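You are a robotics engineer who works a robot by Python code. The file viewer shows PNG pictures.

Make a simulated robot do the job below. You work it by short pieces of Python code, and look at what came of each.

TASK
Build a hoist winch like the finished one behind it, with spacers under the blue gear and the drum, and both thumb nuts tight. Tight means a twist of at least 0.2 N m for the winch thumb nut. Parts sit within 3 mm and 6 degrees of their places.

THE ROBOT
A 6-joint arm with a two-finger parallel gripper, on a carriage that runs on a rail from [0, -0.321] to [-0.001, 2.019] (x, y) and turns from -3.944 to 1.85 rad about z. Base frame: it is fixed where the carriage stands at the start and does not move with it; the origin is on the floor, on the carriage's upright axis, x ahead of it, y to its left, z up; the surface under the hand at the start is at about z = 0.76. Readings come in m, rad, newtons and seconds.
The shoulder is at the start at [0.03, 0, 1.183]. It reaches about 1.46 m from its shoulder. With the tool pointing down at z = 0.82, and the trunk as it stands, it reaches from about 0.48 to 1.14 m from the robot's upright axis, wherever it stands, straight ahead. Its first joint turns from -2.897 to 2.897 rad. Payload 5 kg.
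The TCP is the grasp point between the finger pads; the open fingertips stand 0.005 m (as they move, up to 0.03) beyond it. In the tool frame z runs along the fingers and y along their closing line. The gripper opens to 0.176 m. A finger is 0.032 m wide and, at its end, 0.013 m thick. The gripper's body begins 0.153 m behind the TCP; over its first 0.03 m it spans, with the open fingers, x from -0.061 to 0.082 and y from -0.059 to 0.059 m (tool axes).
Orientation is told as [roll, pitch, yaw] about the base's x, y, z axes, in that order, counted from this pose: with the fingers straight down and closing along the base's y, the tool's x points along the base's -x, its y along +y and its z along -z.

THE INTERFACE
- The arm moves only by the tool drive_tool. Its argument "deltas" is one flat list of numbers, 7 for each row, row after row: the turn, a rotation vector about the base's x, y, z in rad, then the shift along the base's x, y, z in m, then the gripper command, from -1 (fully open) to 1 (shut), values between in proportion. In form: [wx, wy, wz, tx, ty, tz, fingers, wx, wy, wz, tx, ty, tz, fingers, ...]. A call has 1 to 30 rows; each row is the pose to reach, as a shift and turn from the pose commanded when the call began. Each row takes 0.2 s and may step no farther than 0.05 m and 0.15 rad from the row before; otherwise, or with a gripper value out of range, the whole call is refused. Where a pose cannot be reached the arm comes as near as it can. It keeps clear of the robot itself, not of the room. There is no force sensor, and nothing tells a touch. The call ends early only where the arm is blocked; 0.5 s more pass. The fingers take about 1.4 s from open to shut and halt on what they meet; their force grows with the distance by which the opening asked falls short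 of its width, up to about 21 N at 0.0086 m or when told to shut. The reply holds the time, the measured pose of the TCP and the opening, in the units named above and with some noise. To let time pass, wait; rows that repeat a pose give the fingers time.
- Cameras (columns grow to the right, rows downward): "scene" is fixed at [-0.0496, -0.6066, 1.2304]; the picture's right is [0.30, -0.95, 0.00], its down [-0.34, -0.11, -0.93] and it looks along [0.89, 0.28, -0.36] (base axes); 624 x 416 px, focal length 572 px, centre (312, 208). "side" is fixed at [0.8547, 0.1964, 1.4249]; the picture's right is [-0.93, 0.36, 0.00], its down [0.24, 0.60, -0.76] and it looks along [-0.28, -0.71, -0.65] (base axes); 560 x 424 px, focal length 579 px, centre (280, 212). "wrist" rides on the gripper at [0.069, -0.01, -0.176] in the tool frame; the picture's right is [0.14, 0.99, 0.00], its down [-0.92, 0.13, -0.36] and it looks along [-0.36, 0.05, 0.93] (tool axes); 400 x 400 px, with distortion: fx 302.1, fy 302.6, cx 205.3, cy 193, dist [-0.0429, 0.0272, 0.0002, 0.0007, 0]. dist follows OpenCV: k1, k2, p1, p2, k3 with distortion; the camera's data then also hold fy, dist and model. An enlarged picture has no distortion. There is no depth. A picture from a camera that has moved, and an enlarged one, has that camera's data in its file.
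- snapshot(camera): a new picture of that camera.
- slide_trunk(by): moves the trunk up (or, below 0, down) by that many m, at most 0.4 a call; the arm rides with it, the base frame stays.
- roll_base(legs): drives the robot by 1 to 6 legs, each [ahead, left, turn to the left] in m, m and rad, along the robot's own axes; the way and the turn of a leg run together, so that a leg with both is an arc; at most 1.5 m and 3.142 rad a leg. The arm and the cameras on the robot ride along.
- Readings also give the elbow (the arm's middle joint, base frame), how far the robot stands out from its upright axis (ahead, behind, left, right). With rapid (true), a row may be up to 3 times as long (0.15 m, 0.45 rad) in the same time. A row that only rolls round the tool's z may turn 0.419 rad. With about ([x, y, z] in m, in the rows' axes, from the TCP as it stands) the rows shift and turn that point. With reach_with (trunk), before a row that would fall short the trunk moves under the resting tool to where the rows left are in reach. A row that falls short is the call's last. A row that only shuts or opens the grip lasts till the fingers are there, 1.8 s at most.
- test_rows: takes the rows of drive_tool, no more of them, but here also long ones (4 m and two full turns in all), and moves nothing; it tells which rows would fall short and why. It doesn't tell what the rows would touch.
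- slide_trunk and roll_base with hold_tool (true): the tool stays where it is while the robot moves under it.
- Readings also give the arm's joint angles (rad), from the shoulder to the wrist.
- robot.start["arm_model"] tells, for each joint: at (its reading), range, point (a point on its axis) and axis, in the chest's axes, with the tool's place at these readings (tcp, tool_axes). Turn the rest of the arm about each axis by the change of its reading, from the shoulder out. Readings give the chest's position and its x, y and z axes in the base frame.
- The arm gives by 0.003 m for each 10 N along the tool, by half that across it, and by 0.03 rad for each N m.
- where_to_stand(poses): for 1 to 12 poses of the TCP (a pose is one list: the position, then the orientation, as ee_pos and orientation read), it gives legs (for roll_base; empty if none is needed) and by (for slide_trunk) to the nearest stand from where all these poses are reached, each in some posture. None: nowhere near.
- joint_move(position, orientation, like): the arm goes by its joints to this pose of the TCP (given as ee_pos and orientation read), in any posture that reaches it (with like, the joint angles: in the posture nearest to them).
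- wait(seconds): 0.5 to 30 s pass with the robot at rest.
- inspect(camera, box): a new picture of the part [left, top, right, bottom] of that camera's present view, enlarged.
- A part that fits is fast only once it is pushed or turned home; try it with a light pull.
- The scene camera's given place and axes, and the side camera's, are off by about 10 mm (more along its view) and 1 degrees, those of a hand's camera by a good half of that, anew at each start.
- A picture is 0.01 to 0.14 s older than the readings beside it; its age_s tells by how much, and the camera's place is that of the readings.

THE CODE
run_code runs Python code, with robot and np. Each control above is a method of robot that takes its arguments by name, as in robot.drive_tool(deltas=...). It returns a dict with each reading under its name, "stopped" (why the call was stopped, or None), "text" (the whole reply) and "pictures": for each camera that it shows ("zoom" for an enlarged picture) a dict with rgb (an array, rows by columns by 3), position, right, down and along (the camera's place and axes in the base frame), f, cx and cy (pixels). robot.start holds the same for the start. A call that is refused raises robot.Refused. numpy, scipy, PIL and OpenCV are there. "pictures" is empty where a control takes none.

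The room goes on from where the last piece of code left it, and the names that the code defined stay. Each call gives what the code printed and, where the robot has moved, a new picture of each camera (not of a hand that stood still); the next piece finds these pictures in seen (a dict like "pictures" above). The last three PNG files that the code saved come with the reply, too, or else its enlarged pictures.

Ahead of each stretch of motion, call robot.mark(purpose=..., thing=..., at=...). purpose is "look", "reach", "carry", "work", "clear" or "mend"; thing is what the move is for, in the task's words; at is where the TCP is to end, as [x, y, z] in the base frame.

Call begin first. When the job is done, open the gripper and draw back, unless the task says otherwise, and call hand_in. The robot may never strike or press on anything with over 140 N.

Request:
begin()

```text
The code runs in /workdir/runs/start0.
time: 0.0
ee_pos: [0.7176, -0.1533, 1.1024]
orientation: [0.0, 0.0, 0.0]
grip_width: 0.1759
joint angles: [0.22, 0.48, 0.0, 1.88, 0.0, 0.782, -0.22]
elbow: [0.3613, -0.0743, 1.7368]
trunk travel left (down, up): [-0.15, 0.2]
robot x, y, heading: [0.0012, 0.0016, 0.0]
stands out: [0.781, 0.247, 2.249, 0.551]
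chest position: [0.0, 0.0002, 1.183]
chest axes: [[1.0, 0.0, 0.0], [0.0, 1.0, 0.0], [0.0, 0.0, 1.0]]
at 0 s; pictures: scene, wrist, side
```

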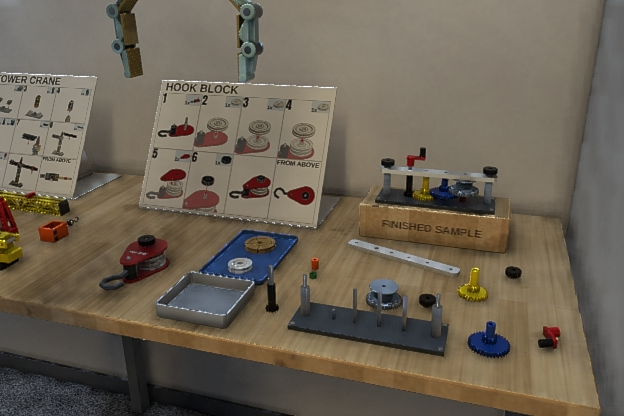

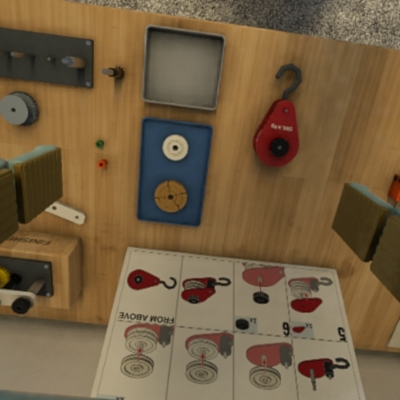

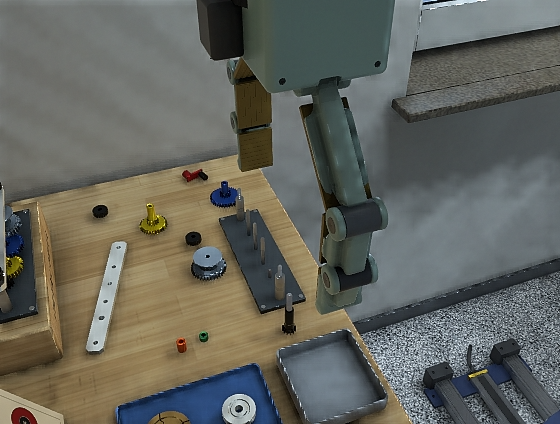

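```python
import json
from PIL import Image
print({k:v for k,v in robot.start.items() if k not in ('pictures','text')})
for c,p in robot.start['pictures'].items():
    print(c,{k:v for k,v in p.items() if k!='rgb'})
r=robot.inspect(camera='scene',box=[360,135,520,235])
Image.fromarray(r['pictures']['zoom']['rgb']).save('a.png'); print(r['pictures']['zoom']['rgb'].shape, r['text'])
r=robot.inspect(camera='scene',box=[250,235,460,375])
Image.fromarray(r['pictures']['zoom']['rgb']).save('b.png')
r=robot.inspect(camera='scene',box=[430,245,590,365])
Image.fromarray(r['pictures']['zoom']['rgb']).save('c.png')
```

```text
{'stopped': None, 'time': 0.0, 'ee_pos': [0.7176, -0.1533, 1.1024], 'orientation': [0.0, 0.0, 0.0], 'grip_width': 0.1759, 'joint angles': [0.22, 0.48, 0.0, 1.88, 0.0, 0.782, -0.22], 'elbow': [0.3613, -0.0743, 1.7368], 'trunk travel left (down, up)': [-0.15, 0.2], 'robot x, y, heading': [0.0012, 0.0016, 0.0], 'stands out': [0.781, 0.247, 2.249, 0.551], 'chest position': [0.0, 0.0002, 1.183], 'chest axes': [[1.0, 0.0, 0.0], [0.0, 1.0, 0.0], [0.0, 0.0, 1.0]], 'arm_model': {'at': [0.21974, 0.48031, 0.0, 1.87972, 0.0, 0.78156, -0.21956], 'range': [[-2.86234, 2.86234], [-1.46608, 2.05949], [0.0, 0.0], [0.03491, 2.56563], [-2.86234, 2.86234], [-2.00713, 2.00713], [-3.00197, 3.00197]], 'point': [[0.03, 0.0, -0.178], [0.03, 0.0, 0.0], [0.1179, -0.0196, 0.1728], [0.3619, -0.0741, 0.5553], [0.4966, -0.1042, 0.4801], [0.7165, -0.1533, 0.2531], [0.7165, -0.1533, 0.1831]], 'axis': [[0.0, 0.0, -1.0], [0.2179, 0.976, 0.0], [0.0, 0.0, 0.0], [0.2179, 0.976, 0.0], [0.6874, -0.1535, -0.7098], [0.2179, 0.976, 0.0], [0.0, 0.0, -1.0]], 'slides': [False, False, False, False, False, False, False], 'tcp': [0.7165, -0.1533, -0.0799], 'tool_axes': [[-1.0, 0.0, 0.0], [0.0, 1.0, 0.0], [0.0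, 0.0, -1.0]]}}
scene {'position': array([-0.0496, -0.6066,  1.2304]), 'right': array([ 0.3029, -0.953 ,  0.    ]), 'down': array([-0.34  , -0.1081, -0.9342]), 'along': array([ 0.8903,  0.283 , -0.3568]), 'f': 571.5, 'cx': 312.0, 'cy': 208.0, 'age_s': 0.106}
wrist {'position': array([ 0.6472, -0.1634,  1.2794]), 'right': array([-1.397e-01,  9.902e-01,  7.000e-04]), 'down': array([0.9232, 0.1301, 0.3617]), 'along': array([ 0.3582,  0.0513, -0.9323]), 'f': 302.1, 'cx': 205.3, 'cy': 193.0, 'fy': 302.6, 'dist': array([-0.0429,  0.0272,  0.0002,  0.0007,  0.    ]), 'model': 'radial', 'age_s': 0.084}
side {'position': array([0.8547, 0.1964, 1.4249]), 'right': array([-0.9315,  0.3638,  0.    ]), 'down': array([ 0.2353,  0.6025, -0.7626]), 'along': array([-0.2775, -0.7104, -0.6469]), 'f': 578.8, 'cx': 280.0, 'cy': 212.0, 'age_s': 0.099}
(416, 624, 3) 3.90 times; it has an f, cx and cy of its own
at 0 s; pictures: a.png, b.png, c.png
```

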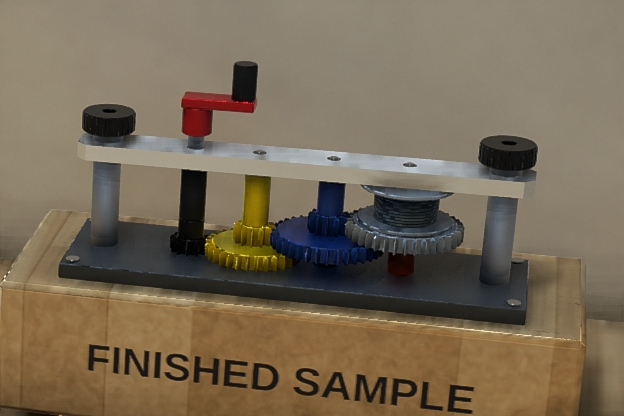

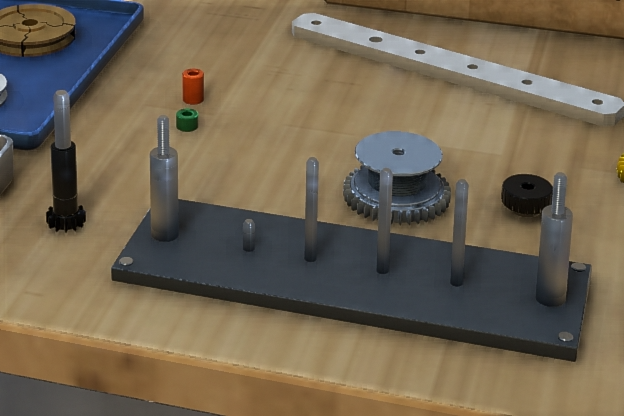

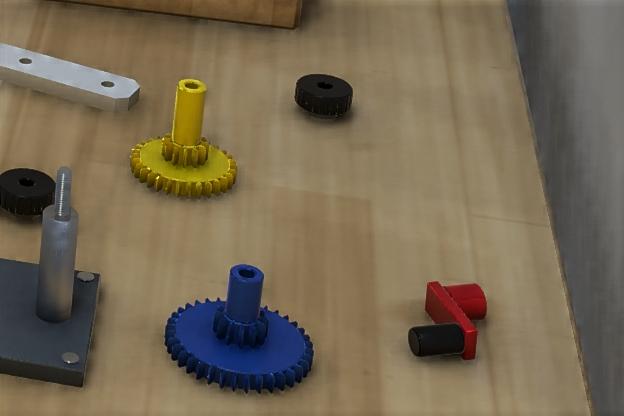

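```python
Z={}
def zoom(cam,box,name):
    r=robot.inspect(camera=cam,box=box)
    p=r['pictures']['zoom']; Z[name]=p
    Image.fromarray(p['rgb']).save(name+'.png')
    return p
p=zoom('scene',[370,142,474,211],'s1')
print({k:v for k,v in p.items() if k!='rgb'})
zoom('scene',[410,155,514,224],'s2')
zoom('side',[0,180,110,340],'s3')
```

```text
{'position': array([-0.0496, -0.6066,  1.2304]), 'right': array([ 0.3029, -0.953 ,  0.    ]), 'down': array([-0.34  , -0.1081, -0.9342]), 'along': array([ 0.8903,  0.283 , -0.3568]), 'f': 3428.9, 'cx': -348.0, 'cy': 397.0, 'age_s': 0.106}
at 0 s; pictures: s1.png, s2.png, s3.png
```

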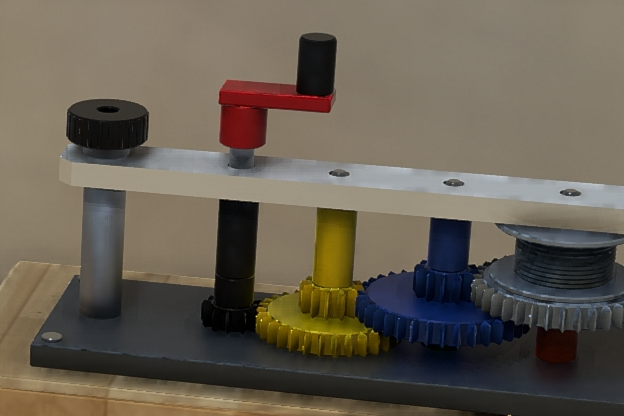

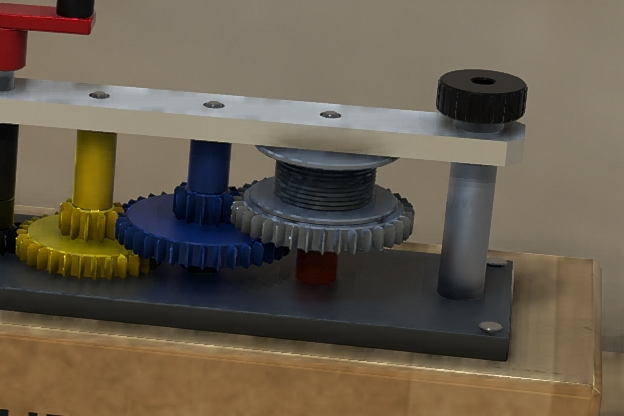

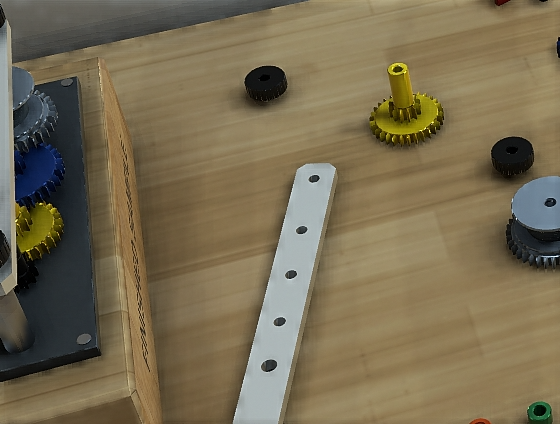

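```python
zoom('side',[165,155,265,230],'d1')
zoom('side',[165,215,315,345],'d2')
zoom('side',[70,190,190,370],'d3')
```

```text
at 0 s; pictures: d1.png, d2.png, d3.png
```

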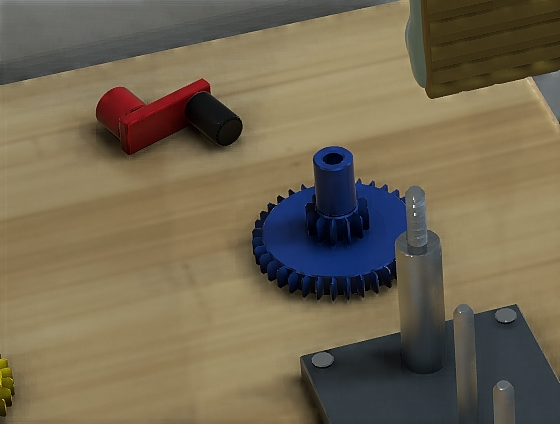

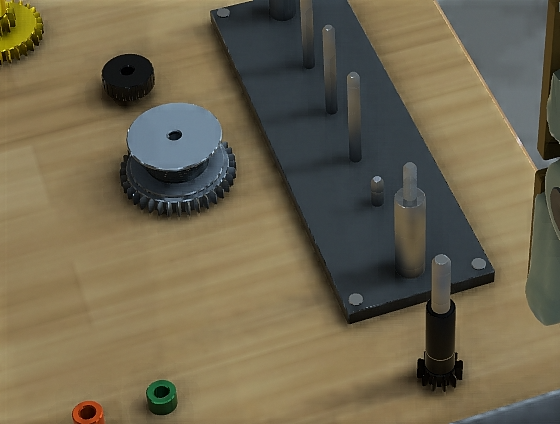

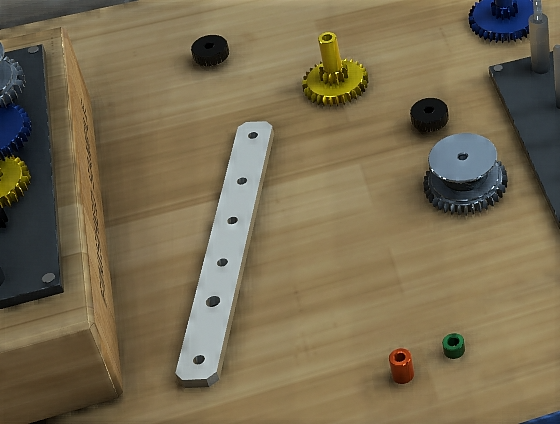

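```python
import cv2, pickle, os
from scipy.spatial.transform import Rotation as Rot
from scipy.optimize import least_squares
np.set_printoptions(precision=4,suppress=True,linewidth=160)
SZ={'scene':(624,416),'side':(560,424),'wrist':(400,400)}
def mosaic(cam,box,k=6):
    W,H=SZ[cam]; w,h=W/k,H/k
    l,t,r,b=box
    nx=int(np.ceil((r-l)/(w-4))); ny=int(np.ceil((b-t)/(h-4)))
    tiles=[]
    for j in range(ny):
        for i in range(nx):
            x0=min(l+i*(w-4),W-w); y0=min(t+j*(h-4),H-h)
            p=robot.inspect(camera=cam,box=[x0,y0,x0+w,y0+h])['pictures']['zoom']
            tiles.append(p)
    p0=tiles[0]; f=p0['f']; cx=p0['cx']; cy=p0['cy']
    OW=int((r-l)*k); OH=int((b-t)*k)
    acc=np.zeros((OH,OW,3),np.float32); wt=np.zeros((OH,OW),np.float32)
    for p in tiles:
        s=f/p['f']
        M=np.array([[s,0,cx-0.5-s*(p['cx']-0.5)],[0,s,cy-0.5-s*(p['cy']-0.5)]])
        m=np.zeros(p['rgb'].shape[:2],np.float32); m[3:-3,3:-3]=1; m+=1e-3
        acc+=cv2.warpAffine(p['rgb'].astype(np.float32)*m[...,None],M,(OW,OH)); wt+=cv2.warpAffine(m,M,(OW,OH))
    img=(acc/np.maximum(wt,1e-6)[...,None]).clip(0,255).astype(np.uint8)
    q=dict(p0); q['rgb']=img
    return q
MS=mosaic('scene',[250,135,590,375])
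MD=mosaic('side',[0,155,320,375])
for m in (MS,MD): print({k:v for k,v in m.items() if k!='rgb'},m['rgb'].shape)
Image.fromarray(MS['rgb']).save('MS.png'); Image.fromarray(MD['rgb']).save('MD.png')
```

```text
{'position': array([-0.0496, -0.6066,  1.2304]), 'right': array([ 0.3029, -0.953 ,  0.    ]), 'down': array([-0.34  , -0.1081, -0.9342]), 'along': array([ 0.8903,  0.283 , -0.3568]), 'f': 3428.9, 'cx': 372.0, 'cy': 438.1, 'age_s': 0.106} (1440, 2040, 3)
{'position': array([0.8547, 0.1964, 1.4249]), 'right': array([-0.9315,  0.3638,  0.    ]), 'down': array([ 0.2353,  0.6025, -0.7626]), 'along': array([-0.2775, -0.7104, -0.6469]), 'f': 3471.4, 'cx': 1679.2, 'cy': 341.8, 'age_s': 0.099} (1320, 1920, 3)
at 0 s; pictures: MD.png
```

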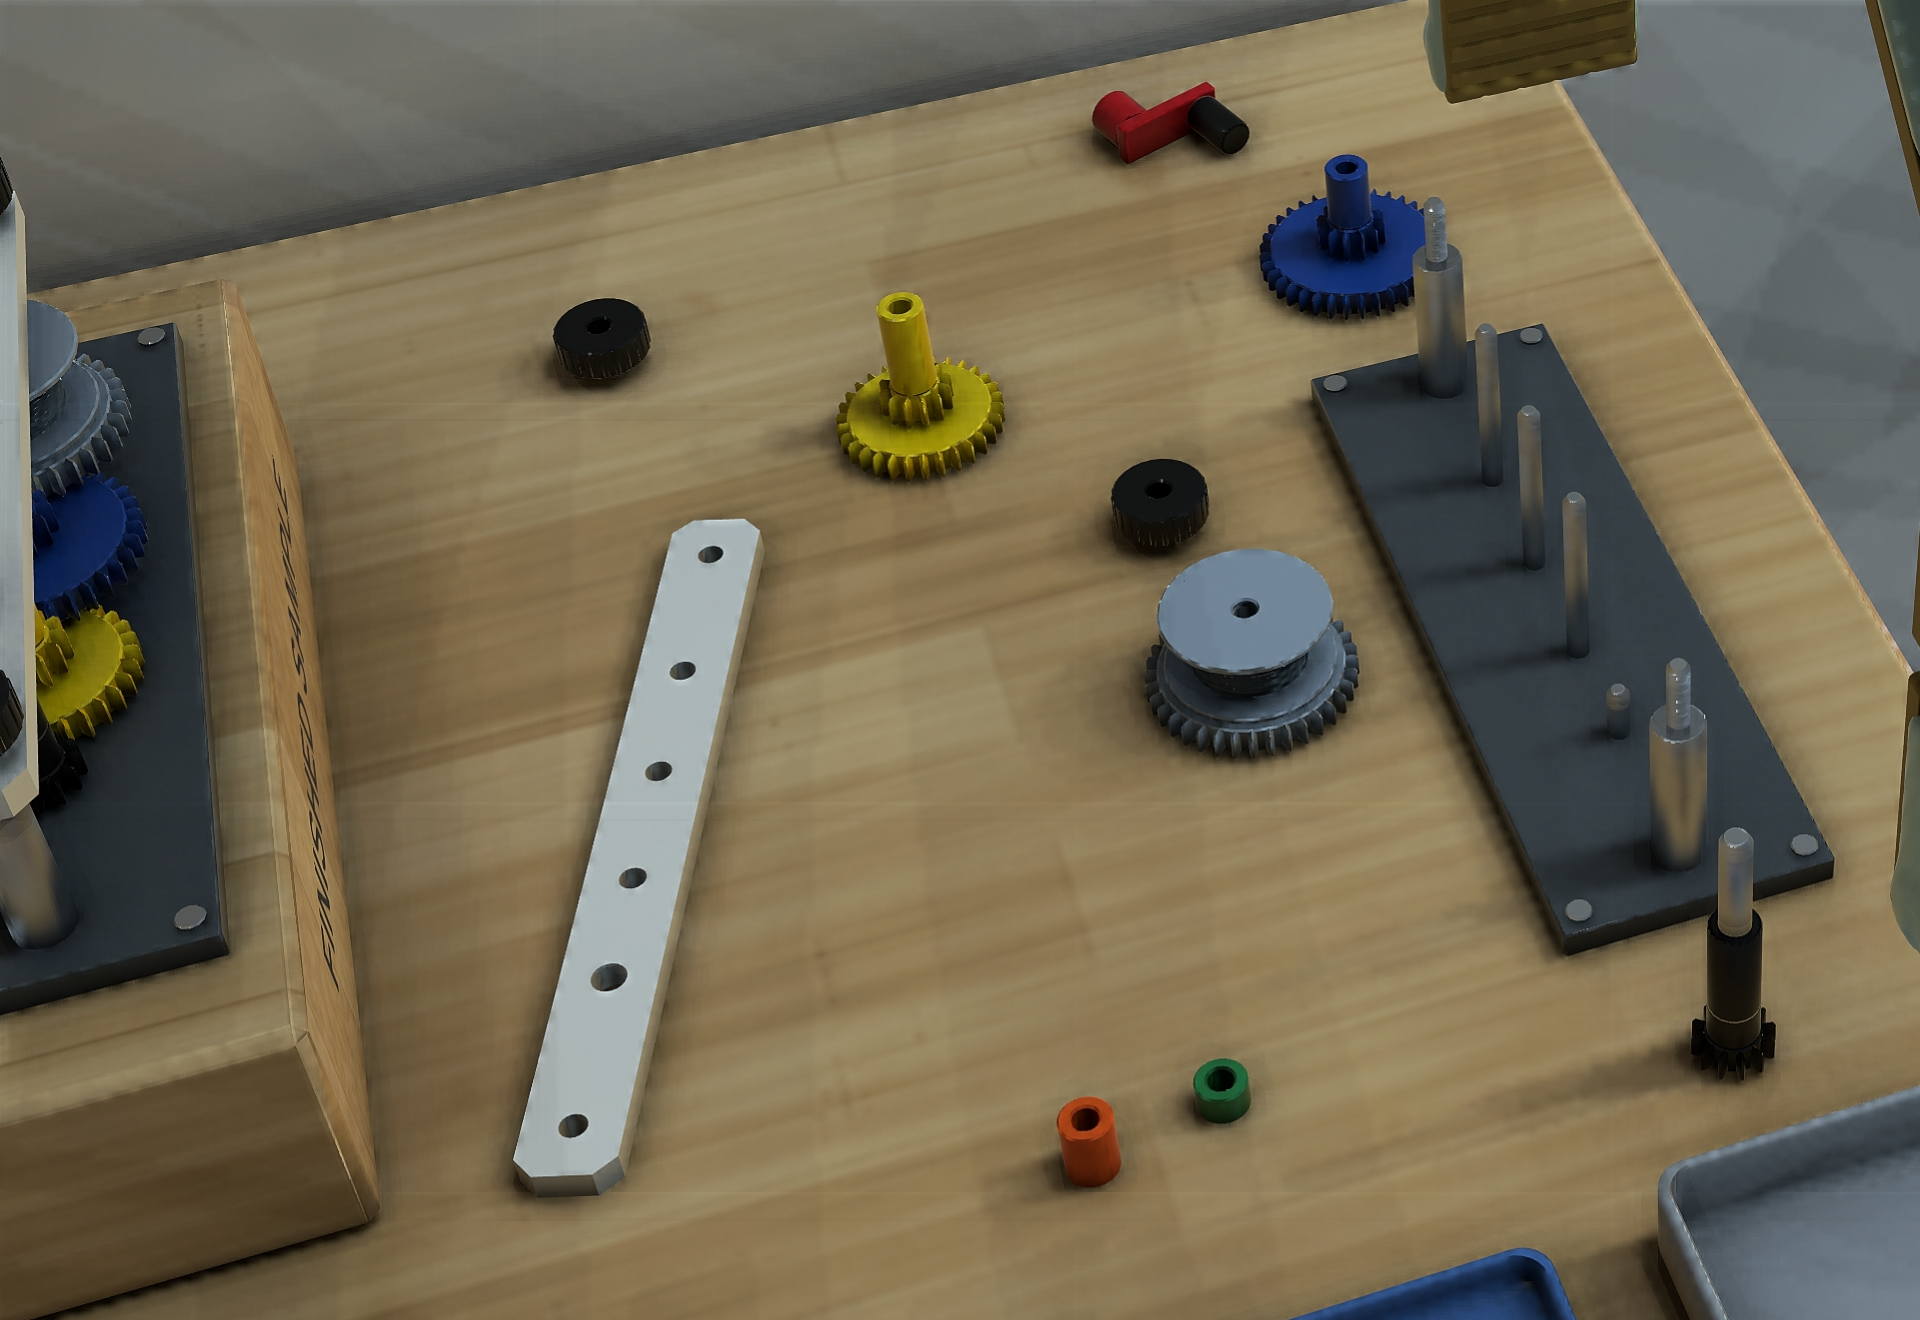

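View /workdir/runs/start0/MS.png

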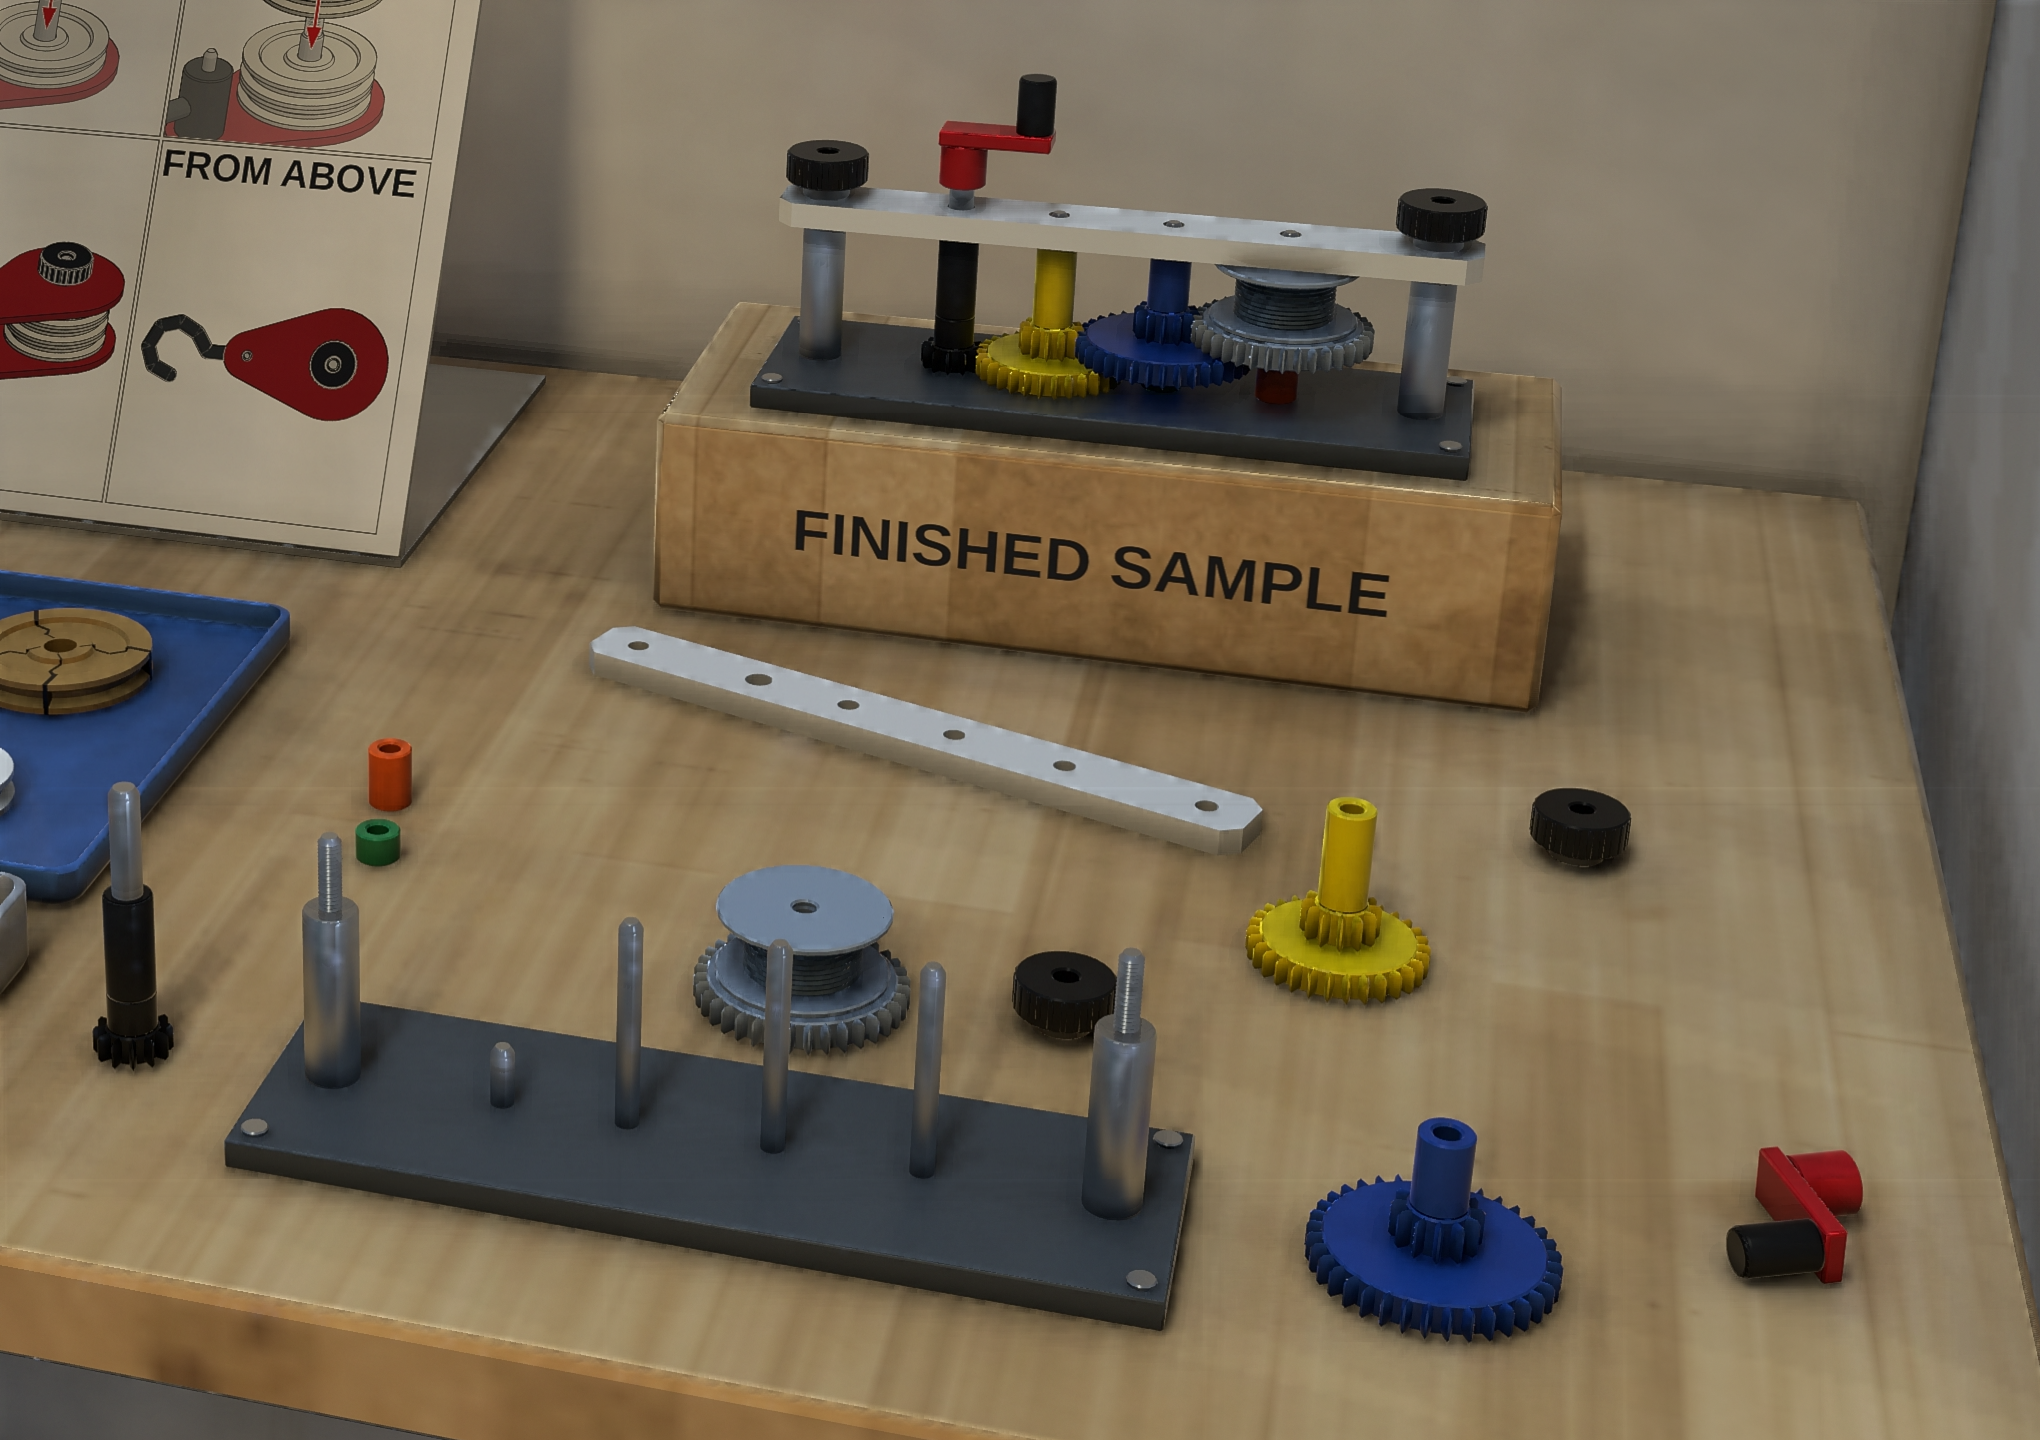

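```python
MW0=mosaic('wrist',[0,10,230,330])
print({k:v for k,v in MW0.items() if k!='rgb'},MW0['rgb'].shape)
Image.fromarray(MW0['rgb']).save('MW0.png')
```

```text
{'position': array([ 0.6472, -0.1634,  1.2794]), 'right': array([-0.1397,  0.9902,  0.0007]), 'down': array([0.9232, 0.1301, 0.3617]), 'along': array([ 0.3582,  0.0513, -0.9323]), 'f': 1757.6, 'cx': 1217.3, 'cy': 1083.5, 'age_s': 0.084} (1920, 1380, 3)
at 0 s; pictures: MW0.png
```

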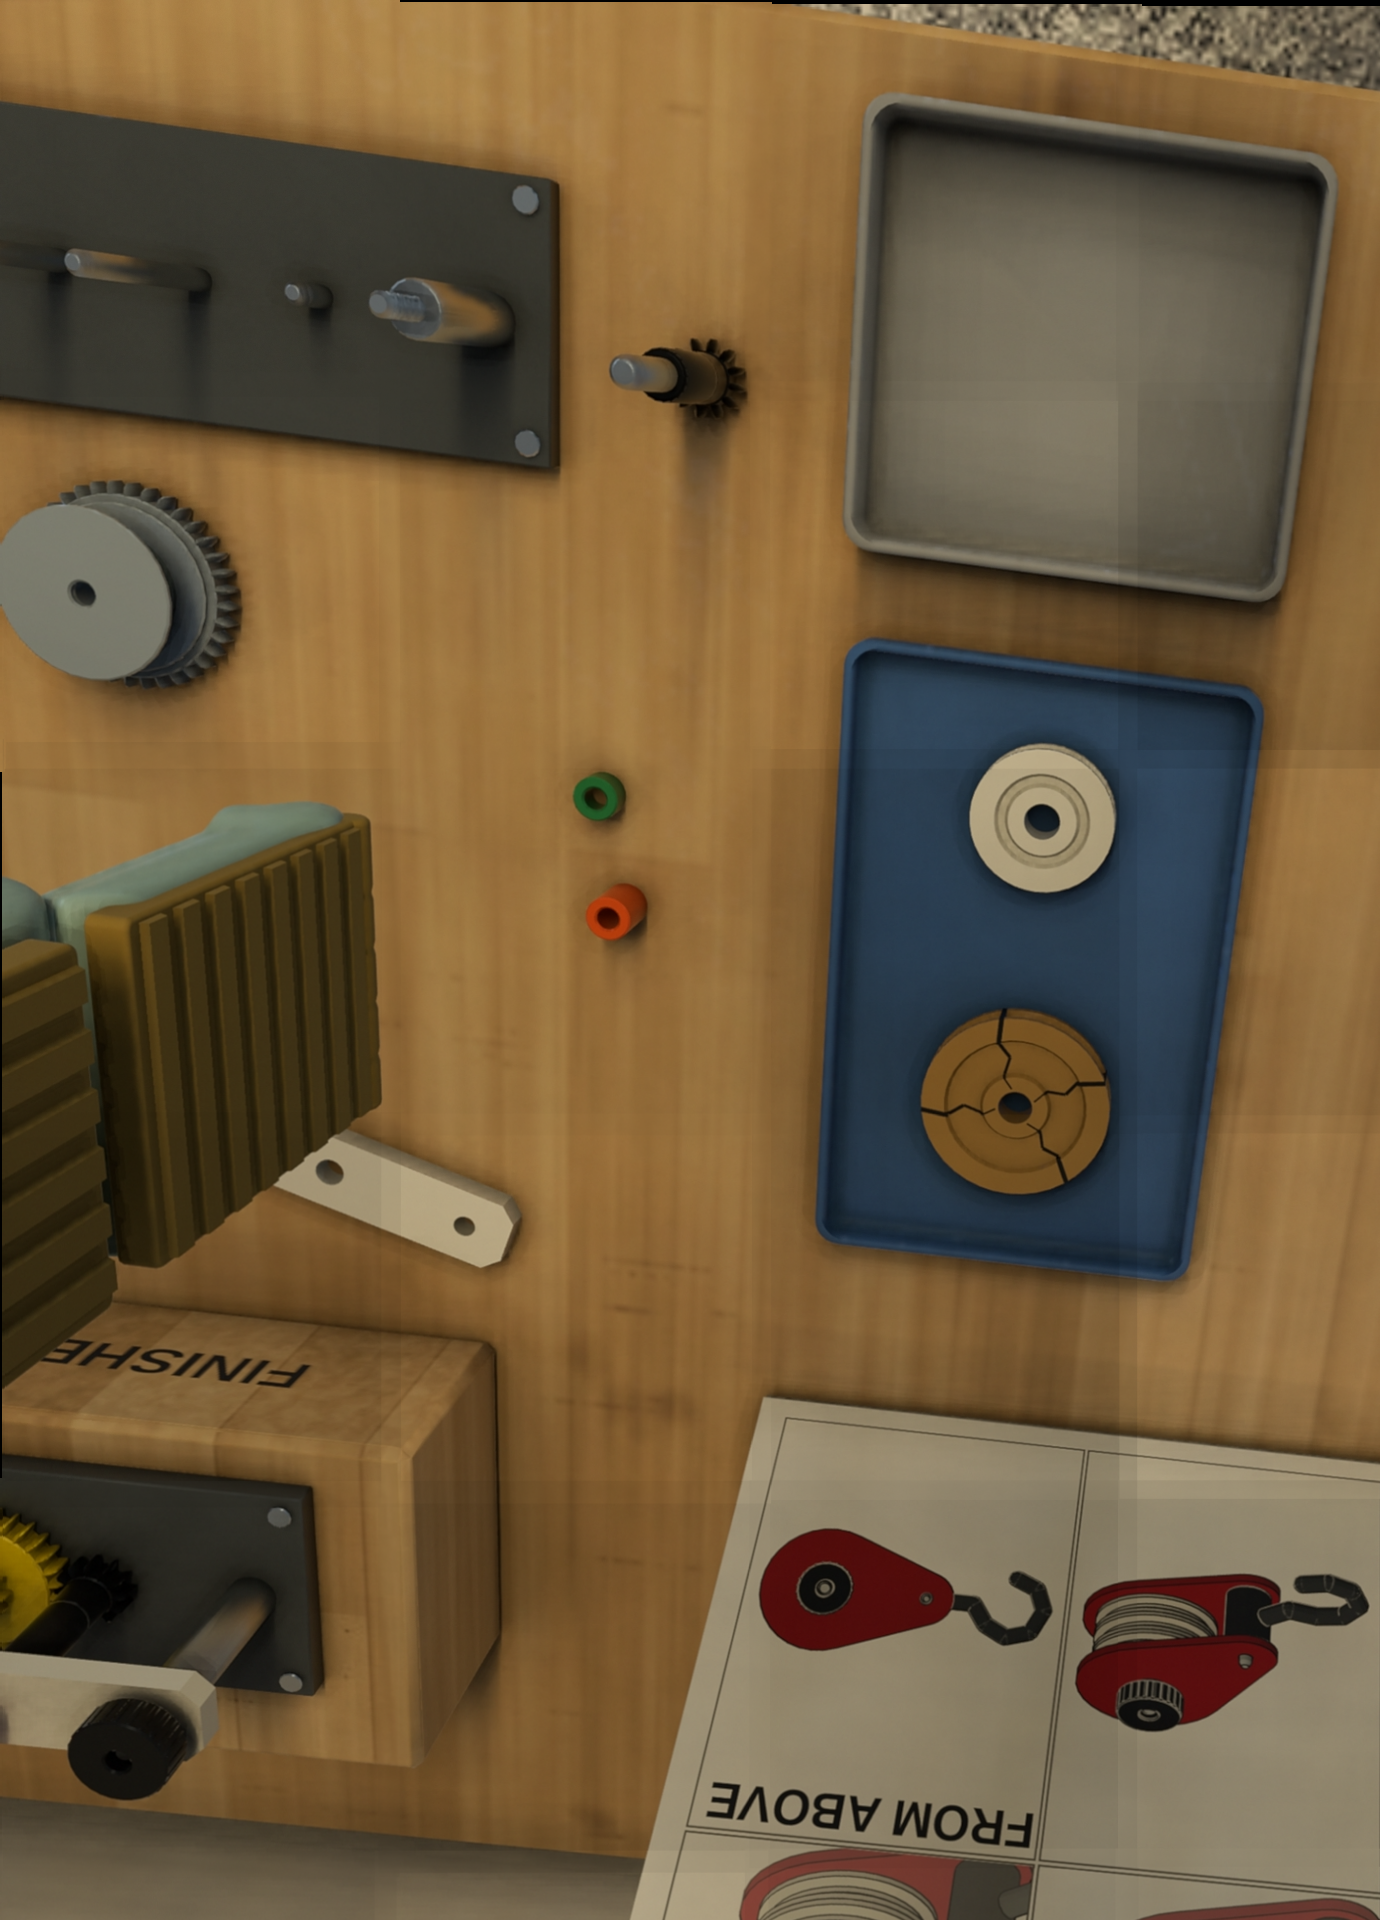

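```python
obsS=dict(rNL=(254,1127),rNR=(1141,1279),rFR=(1167,1138),postL=(330,836),postR=(1132,952),p0=(503,1046),p1=(631,922),p2=(780,944),p3=(932,966),
 shaft=(124,787),h0=(638,646),h1=(758,680),h2=(848,705),h3=(954,735),h4=(1064,766),h5=(1206,806),orange=(390,747),green=(378,828),drum=(804,907),
 nutA=(1066,975),nutB=(1581,808),yellow=(1351,808),blue=(1446,1133),srNL=(772,377),srNR=(1450,445),snutL=(828,151),crack=(60,645))
obsD=dict(rNL=(1804,845),rFL=(1578,910),rNR=(1531,336),rFR=(1334,383),postL=(1678,665),postR=(1435,203),p0=(1618,690),p1=(1574,498),p2=(1528,411),p3=(1486,329),
 shaft=(1736,837),h0=(573,1126),h1=(609,977),h2=(632,878),h3=(658,771),h4=(682,670),h5=(710,554),orange=(1086,1117),green=(1221,1078),drum=(1245,608),
 nutA=(1159,488),nutB=(599,325),yellow=(900,306),blue=(1346,168),srNL=(190,917),srNR=(151,336))
obsW0=dict(rNL=(525,199),rFL=(527,443),postL=(380,303),p0=(292,292),p1=(73,261),shaft=(624,371),drum=(82,593),green=(596,797),orange=(608,917),h0=(464,1226),h1=(329,1172),srNL=(279,1517),snutL=(118,1760),crack=(1015,1107))
def sheet(img,obs,name,r=28,k=4,cols=7,extra=None):
    tiles=[]
    for n,(u,v) in obs.items():
        M=np.array([[k,0,r*k-k*u],[0,k,r*k-k*v]],float)
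        t=cv2.warpAffine(img,M,(2*r*k,2*r*k),flags=cv2.INTER_CUBIC)
        t=(255*(t/255.)**0.7).astype(np.uint8)
        cv2.drawMarker(t,(r*k,r*k),(255,0,255),cv2.MARKER_CROSS,12,1)
        if extra and n in extra:
            for (a,b) in extra[n]: cv2.circle(t,(int(round((a-u)*k+r*k)),int(round((b-v)*k+r*k))),1,(0,255,255),-1)
        cv2.putText(t,n,(2,14),0,0.5,(255,255,0),1)
        tiles.append(t)
    while len(tiles)%cols: tiles.append(np.zeros_like(tiles[0]))
    Image.fromarray(np.vstack([np.hstack(tiles[i:i+cols]) for i in range(0,len(tiles),cols)])).save(name+'.png')
sheet(MS['rgb'],obsS,'a'); sheet(MD['rgb'],obsD,'b'); sheet(MW0['rgb'],obsW0,'c')
```

```text
at 0 s; pictures: a.png, b.png, c.png
```

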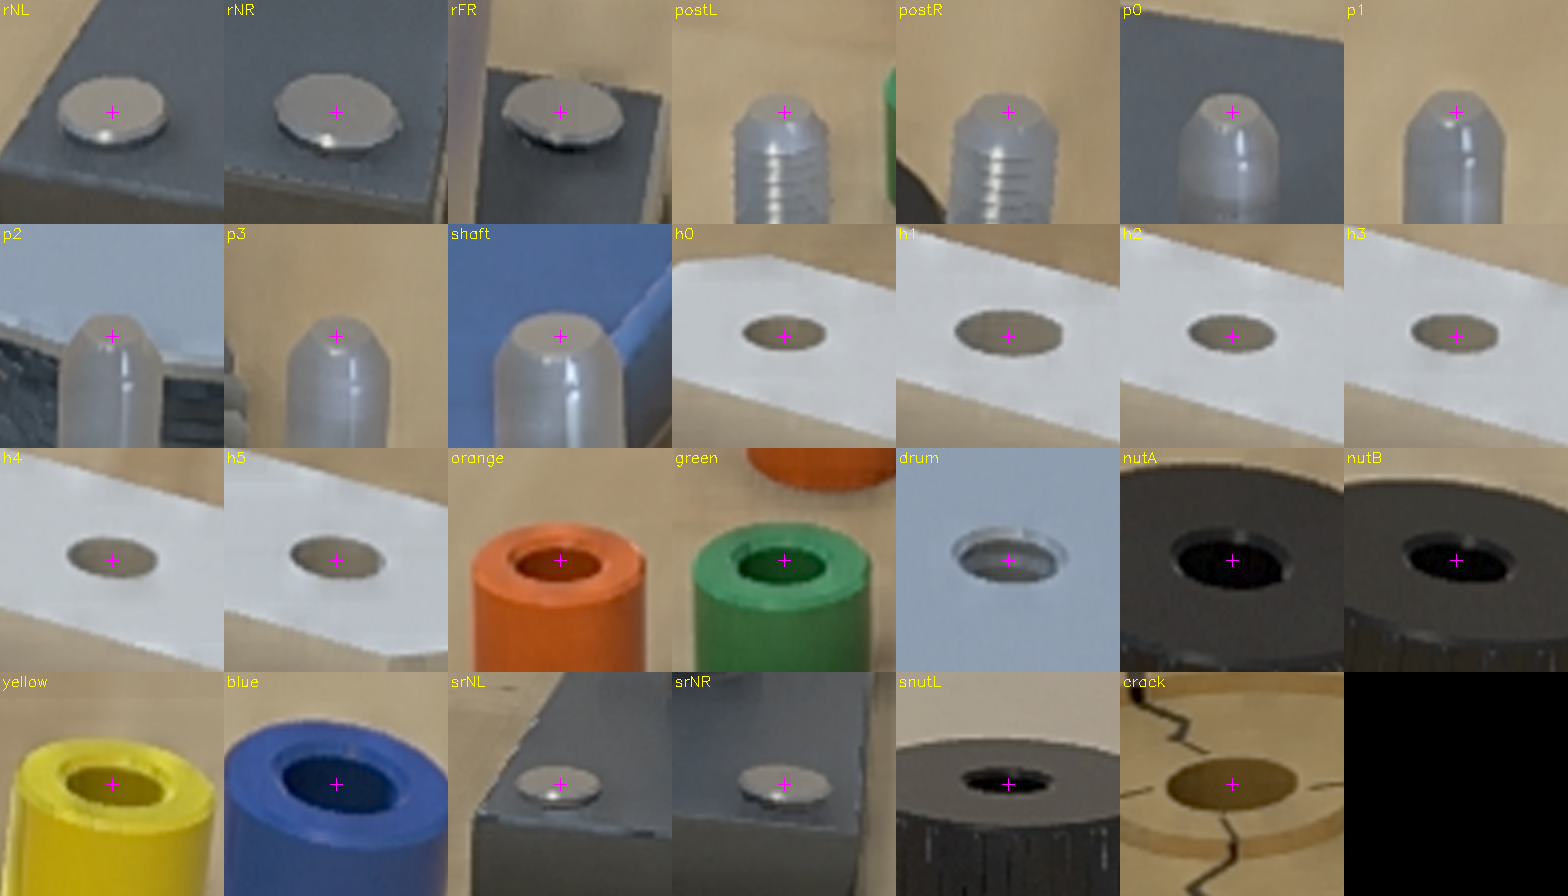

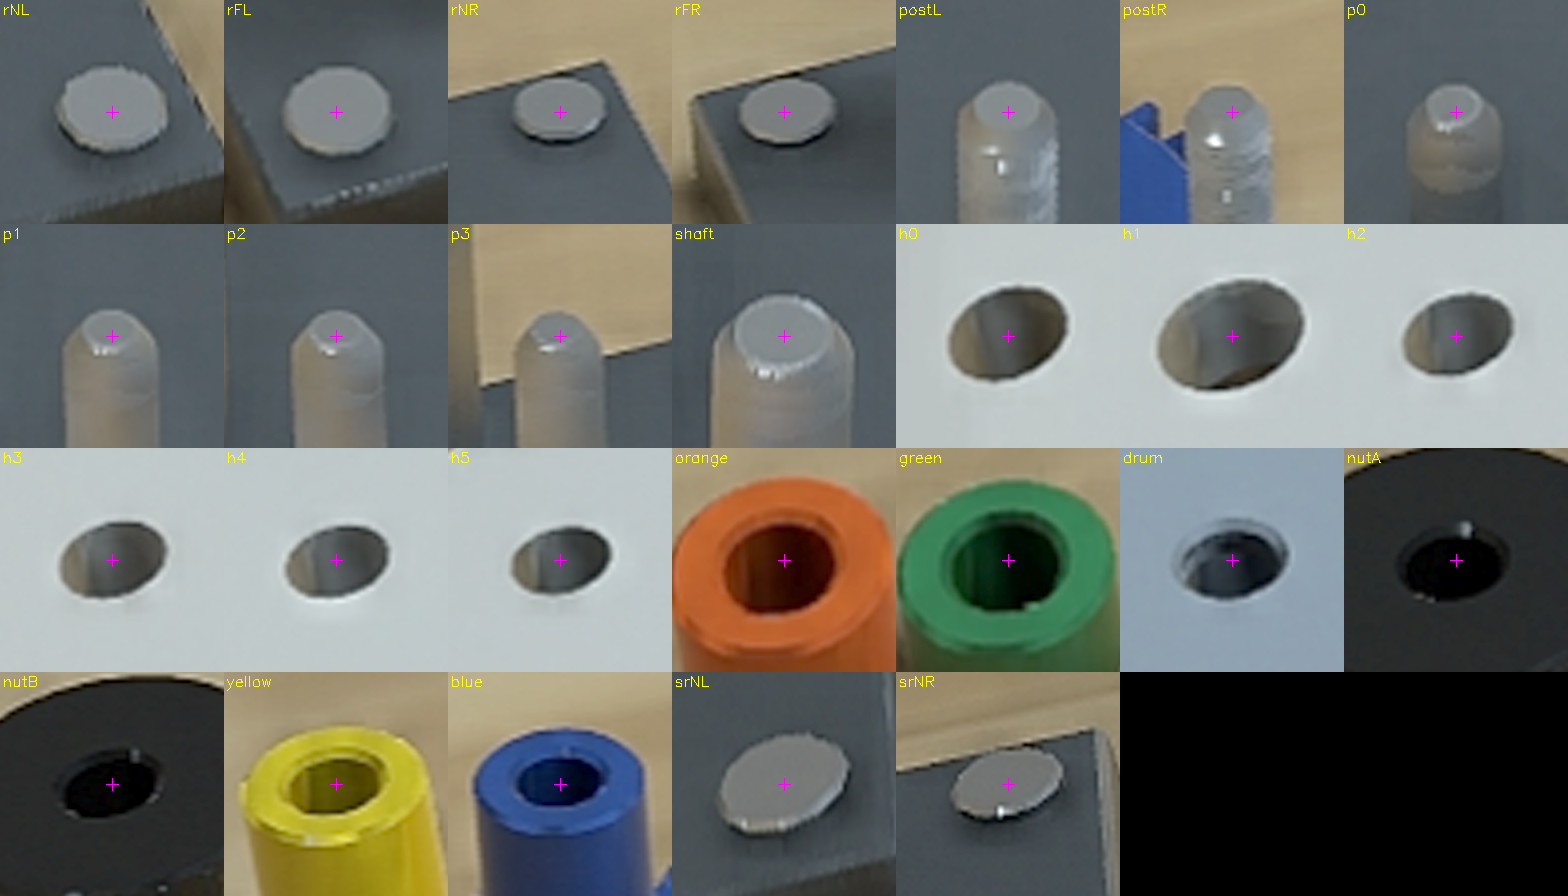

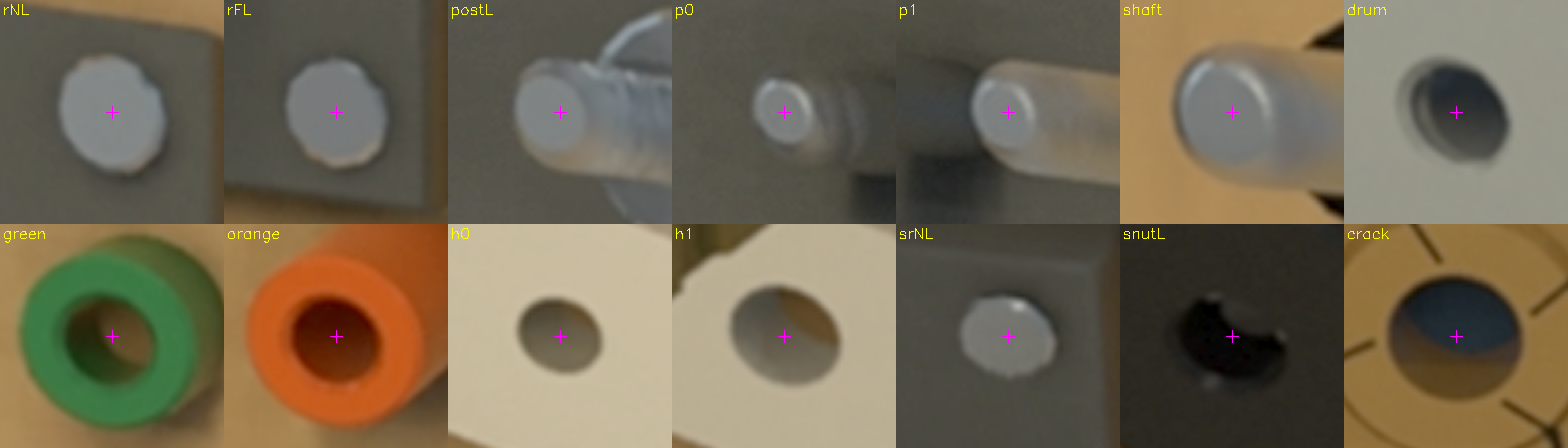

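```python
def adj(o,**kw):
    for k,(a,b) in kw.items(): o[k]=(o[k][0]+a/4,o[k][1]+b/4)
adj(obsS,rNL=(0,-6),rNR=(1,-4),rFR=(2,-4),postL=(-2,-4),postR=(-1,-4),p0=(-2,-5),p1=(0,-8),p2=(0,-8),p3=(3,-6),shaft=(-1,-4),h0=(0,-3),h1=(0,-3),h2=(0,-2),h3=(-1,-3),h4=(0,-3),h5=(1,-3),
 orange=(-1,-1),green=(-2,0),drum=(1,-4),nutA=(0,-1),nutB=(2,-4),yellow=(3,-2),blue=(3,-5),srNL=(-1,-2),srNR=(0,-2),snutL=(0,-4),crack=(0,0))
adj(obsD,rNL=(0,-5),rFL=(2,-3),rNR=(-1,-4),rFR=(3,-3),postL=(-1,-7),postR=(-6,-8),p0=(-2,-8),p1=(-2,-6),p2=(0,-7),p3=(-2,-8),shaft=(-1,-4),h0=(0,-3),h1=(-1,-1),h2=(1,-2),h3=(1,0),h4=(1,2),h5=(1,0),
 orange=(-3,1),green=(-2,1),drum=(-1,-1),nutA=(-2,1),nutB=(-3,-2),yellow=(0,-3),blue=(-1,-6),srNL=(0,-5),srNR=(-1,-4))
adj(obsW0,rNL=(-1,0),rFL=(0,-1),postL=(-10,0),p0=(-1,-1),p1=(-5,0),shaft=(-8,0),drum=(-5,0),green=(-4,4),orange=(-4,4),h0=(0,0),h1=(1,-1),srNL=(0,0),snutL=(-3,6),crack=(0,2))
R0=np.diag([-1.,1,-1])
def toolR(o): return Rot.from_euler('xyz',o).as_matrix()@R0
def camR(p): 
    R=np.array([p['right'],p['down'],p['along']]).T
    u,s,vt=np.linalg.svd(R); return u@vt
VIEWS={}
def addview(name,cam,p,obs,st=None):
    VIEWS[name]=dict(cam=cam,pos=np.array(p['position']),R=camR(p),f=p['f'],cx=p['cx']-.5,cy=p['cy']-.5,obs=obs,st=st,rgb=p['rgb'])
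addview('S','scene',MS,obsS); addview('D','side',MD,obsD); addview('W0','wrist',MW0,obsW0,robot.start)
CAL=dict(scene=np.zeros(6),side=np.zeros(6),wrist=np.zeros(6))
def vpose(v,cal=None,e=None):
    c=(cal or CAL)[v['cam']]
    pos=v['pos']+v['R']@c[:3]; R=v['R']@Rot.from_rotvec(c[3:]).as_matrix()
    if e is None: e=v.get('e')
    if e is not None:
        pos=pos+e[:3]; R=Rot.from_rotvec(e[3:]).as_matrix()@R
    return pos,R
def proj(v,X,pose=None):
    pos,R=pose or vpose(v); d=(np.asarray(X)-pos)@R
    return np.stack([v['cx']+v['f']*d[...,0]/d[...,2],v['cy']+v['f']*d[...,1]/d[...,2]],-1)
def ray(v,uv):
    pos,R=vpose(v); d=R@np.array([(uv[0]-v['cx'])/v['f'],(uv[1]-v['cy'])/v['f'],1]); return pos,d/np.linalg.norm(d)
def onz(v,uv,z):
    p,d=ray(v,uv); return p+d*(z-p[2])/d[2]
def tri(pairs):
    A=np.zeros((3,3));b=np.zeros(3)
    for v,uv in pairs:
        p,d=ray(v,uv); M=np.eye(3)-np.outer(d,d); A+=M;b+=M@p
    return np.linalg.solve(A,b)
PT={}
def BA(sp=0.0004,sr=0.001,verbose=True):
    names=sorted({n for v in VIEWS.values() for n in v['obs']})
    names=[n for n in names if sum(n in v['obs'] for v in VIEWS.values())>=2]
    wv=[k for k,v in VIEWS.items() if v['cam']=='wrist']
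    X0=np.array([tri([(v,v['obs'][n]) for v in VIEWS.values() if n in v['obs']]) for n in names])
    ix={n:i for i,n in enumerate(names)}
    flat=[['rNL','rNR','rFL','rFR'],['h0','h1','h2','h3','h4','h5'],['p1','p2','p3'],['postL','postR'],['srNL','srNR'],['nutA','nutB']]
    def unpack(x):
        cal=dict(scene=x[:6],side=x[6:12],wrist=x[12:18]); E={k:x[18+6*i:24+6*i] for i,k in enumerate(wv)}
        return cal,E,x[18+6*len(wv):].reshape(-1,3)
    def res(x,det=False):
        cal,E,X=unpack(x); r=[];D={}
        for k,v in VIEWS.items():
            ns=[n for n in v['obs'] if n in ix]
            if not ns: continue
            e=proj(v,X[[ix[n] for n in ns]],vpose(v,cal,E.get(k)))-np.array([v['obs'][n] for n in ns])
            D[k]=dict(zip(ns,e)); r.append(e.ravel()/0.7)
        if det: return D
        for c,(a,b) in dict(scene=(.01,.015),side=(.01,.015),wrist=(.005,.009)).items(): r+= [cal[c][:3]/a,cal[c][3:]/b]
        for k in wv: r+=[E[k][:3]/sp,E[k][3:]/sr]
        for g in flat:
            z=X[[ix[n] for n in g if n in ix],2]; r.append((z-z.mean())/0.0001)
        return np.concatenate(r)
    x0=np.concatenate([CAL['scene'],CAL['side'],CAL['wrist'],np.zeros(6*len(wv)),X0.ravel()])
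    s=least_squares(res,x0,x_scale=0.001,loss='soft_l1',f_scale=2)
    cal,E,X=unpack(s.x); CAL.update(cal)
    for k in wv: VIEWS[k]['e']=E[k]
    PT.update(zip(names,X))
    C=np.linalg.inv(s.jac.T@s.jac); sd=np.sqrt(np.diag(C)); _,_,SX=unpack(sd)
    D=res(s.x,True)
    if verbose:
        for c in CAL: print(c,CAL[c])
        print('sd wrist',sd[12:18])
        for k in D: print(k,'rms',np.sqrt(np.mean([e**2 for e in D[k].values()])).round(2),{n:e.round(1).tolist() for n,e in D[k].items() if np.abs(e).max()>1.8}, (E[k]*1000).round(2) if k in E else '')
        for n in names: print(n,PT[n],(SX[ix[n]]*1000).round(2))
BA()
```

```text
scene [-0.0046  0.0035 -0.0013 -0.0073 -0.0122  0.004 ]
side [-0.0004 -0.0078  0.0003  0.0001 -0.0131 -0.0107]
wrist [0.0001 0.001  0.0011 0.0082 0.0008 0.0063]
sd wrist [0.0042 0.0042 0.0042 0.0032 0.0032 0.006 ]
S rms 0.12 {} 
D rms 0.14 {} 
W0 rms 0.2 {} [ 0.01  0.   -0.    0.02  0.1  -0.06]
blue [ 0.6579 -0.623   0.7947] [5.38 6.54 7.04]
crack [ 0.8549 -0.1964  0.7714] [5.53 4.6  7.28]
drum [ 0.7335 -0.4599  0.7858] [5.14 5.36 7.12]
green [ 0.7761 -0.328   0.7665] [5.12 4.72 7.29]
h0 [ 0.9216 -0.3684  0.7654] [6.16 5.23 7.32]
h1 [ 0.908  -0.4105  0.7654] [6.12 5.4  7.32]
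h2 [ 0.8985 -0.4407  0.7654] [6.11 5.55 7.32]
h3 [ 0.8874 -0.4751  0.7654] [6.1  5.74 7.31]
h4 [ 0.8764 -0.5096  0.7654] [6.1  5.95 7.31]
h5 [ 0.8628 -0.5522  0.7654] [6.12 6.23 7.31]
nutA [ 0.7414 -0.5275  0.7725] [5.37 5.85 7.24]
nutB [ 0.8792 -0.6545  0.7726] [6.52 7.09 7.24]
orange [ 0.8093 -0.3211  0.7755] [5.3  4.76 7.22]
p0 [ 0.6501 -0.4017  0.7817] [4.73 4.92 7.15]
p1 [ 0.6503 -0.4334  0.8218] [4.77 5.1  6.79]
p2 [ 0.6505 -0.4696  0.8218] [4.87 5.34 6.79]
p3 [ 0.6507 -0.5056  0.8219] [4.96 5.59 6.79]
postL [ 0.6497 -0.3576  0.8329] [4.6  4.68 6.69]
postR [ 0.6511 -0.5504  0.8329] [5.09 5.93 6.69]
rFL [ 0.6799 -0.3472  0.7668] [4.72 4.67 7.28]
rFR [ 0.6813 -0.5602  0.7668] [5.25 6.04 7.28]
rNL [ 0.6195 -0.3476  0.7668] [4.58 4.63 7.28]
rNR [ 0.6209 -0.5607  0.7668] [5.1  6.01 7.28]
shaft [ 0.6568 -0.3008  0.8341] [4.54 4.45 6.68]
snutL [ 1.0168 -0.4054  0.9063] [6.92 5.66 6.12]
srNL [ 0.9868 -0.3955  0.837 ] [6.67 5.53 6.69]
srNR [ 0.9883 -0.6085  0.837 ] [7.13 6.94 6.69]
yellow [ 0.7969 -0.5932  0.8038] [5.82 6.43 6.96]
at 0 s; pictures: none, as the robot has not moved
```

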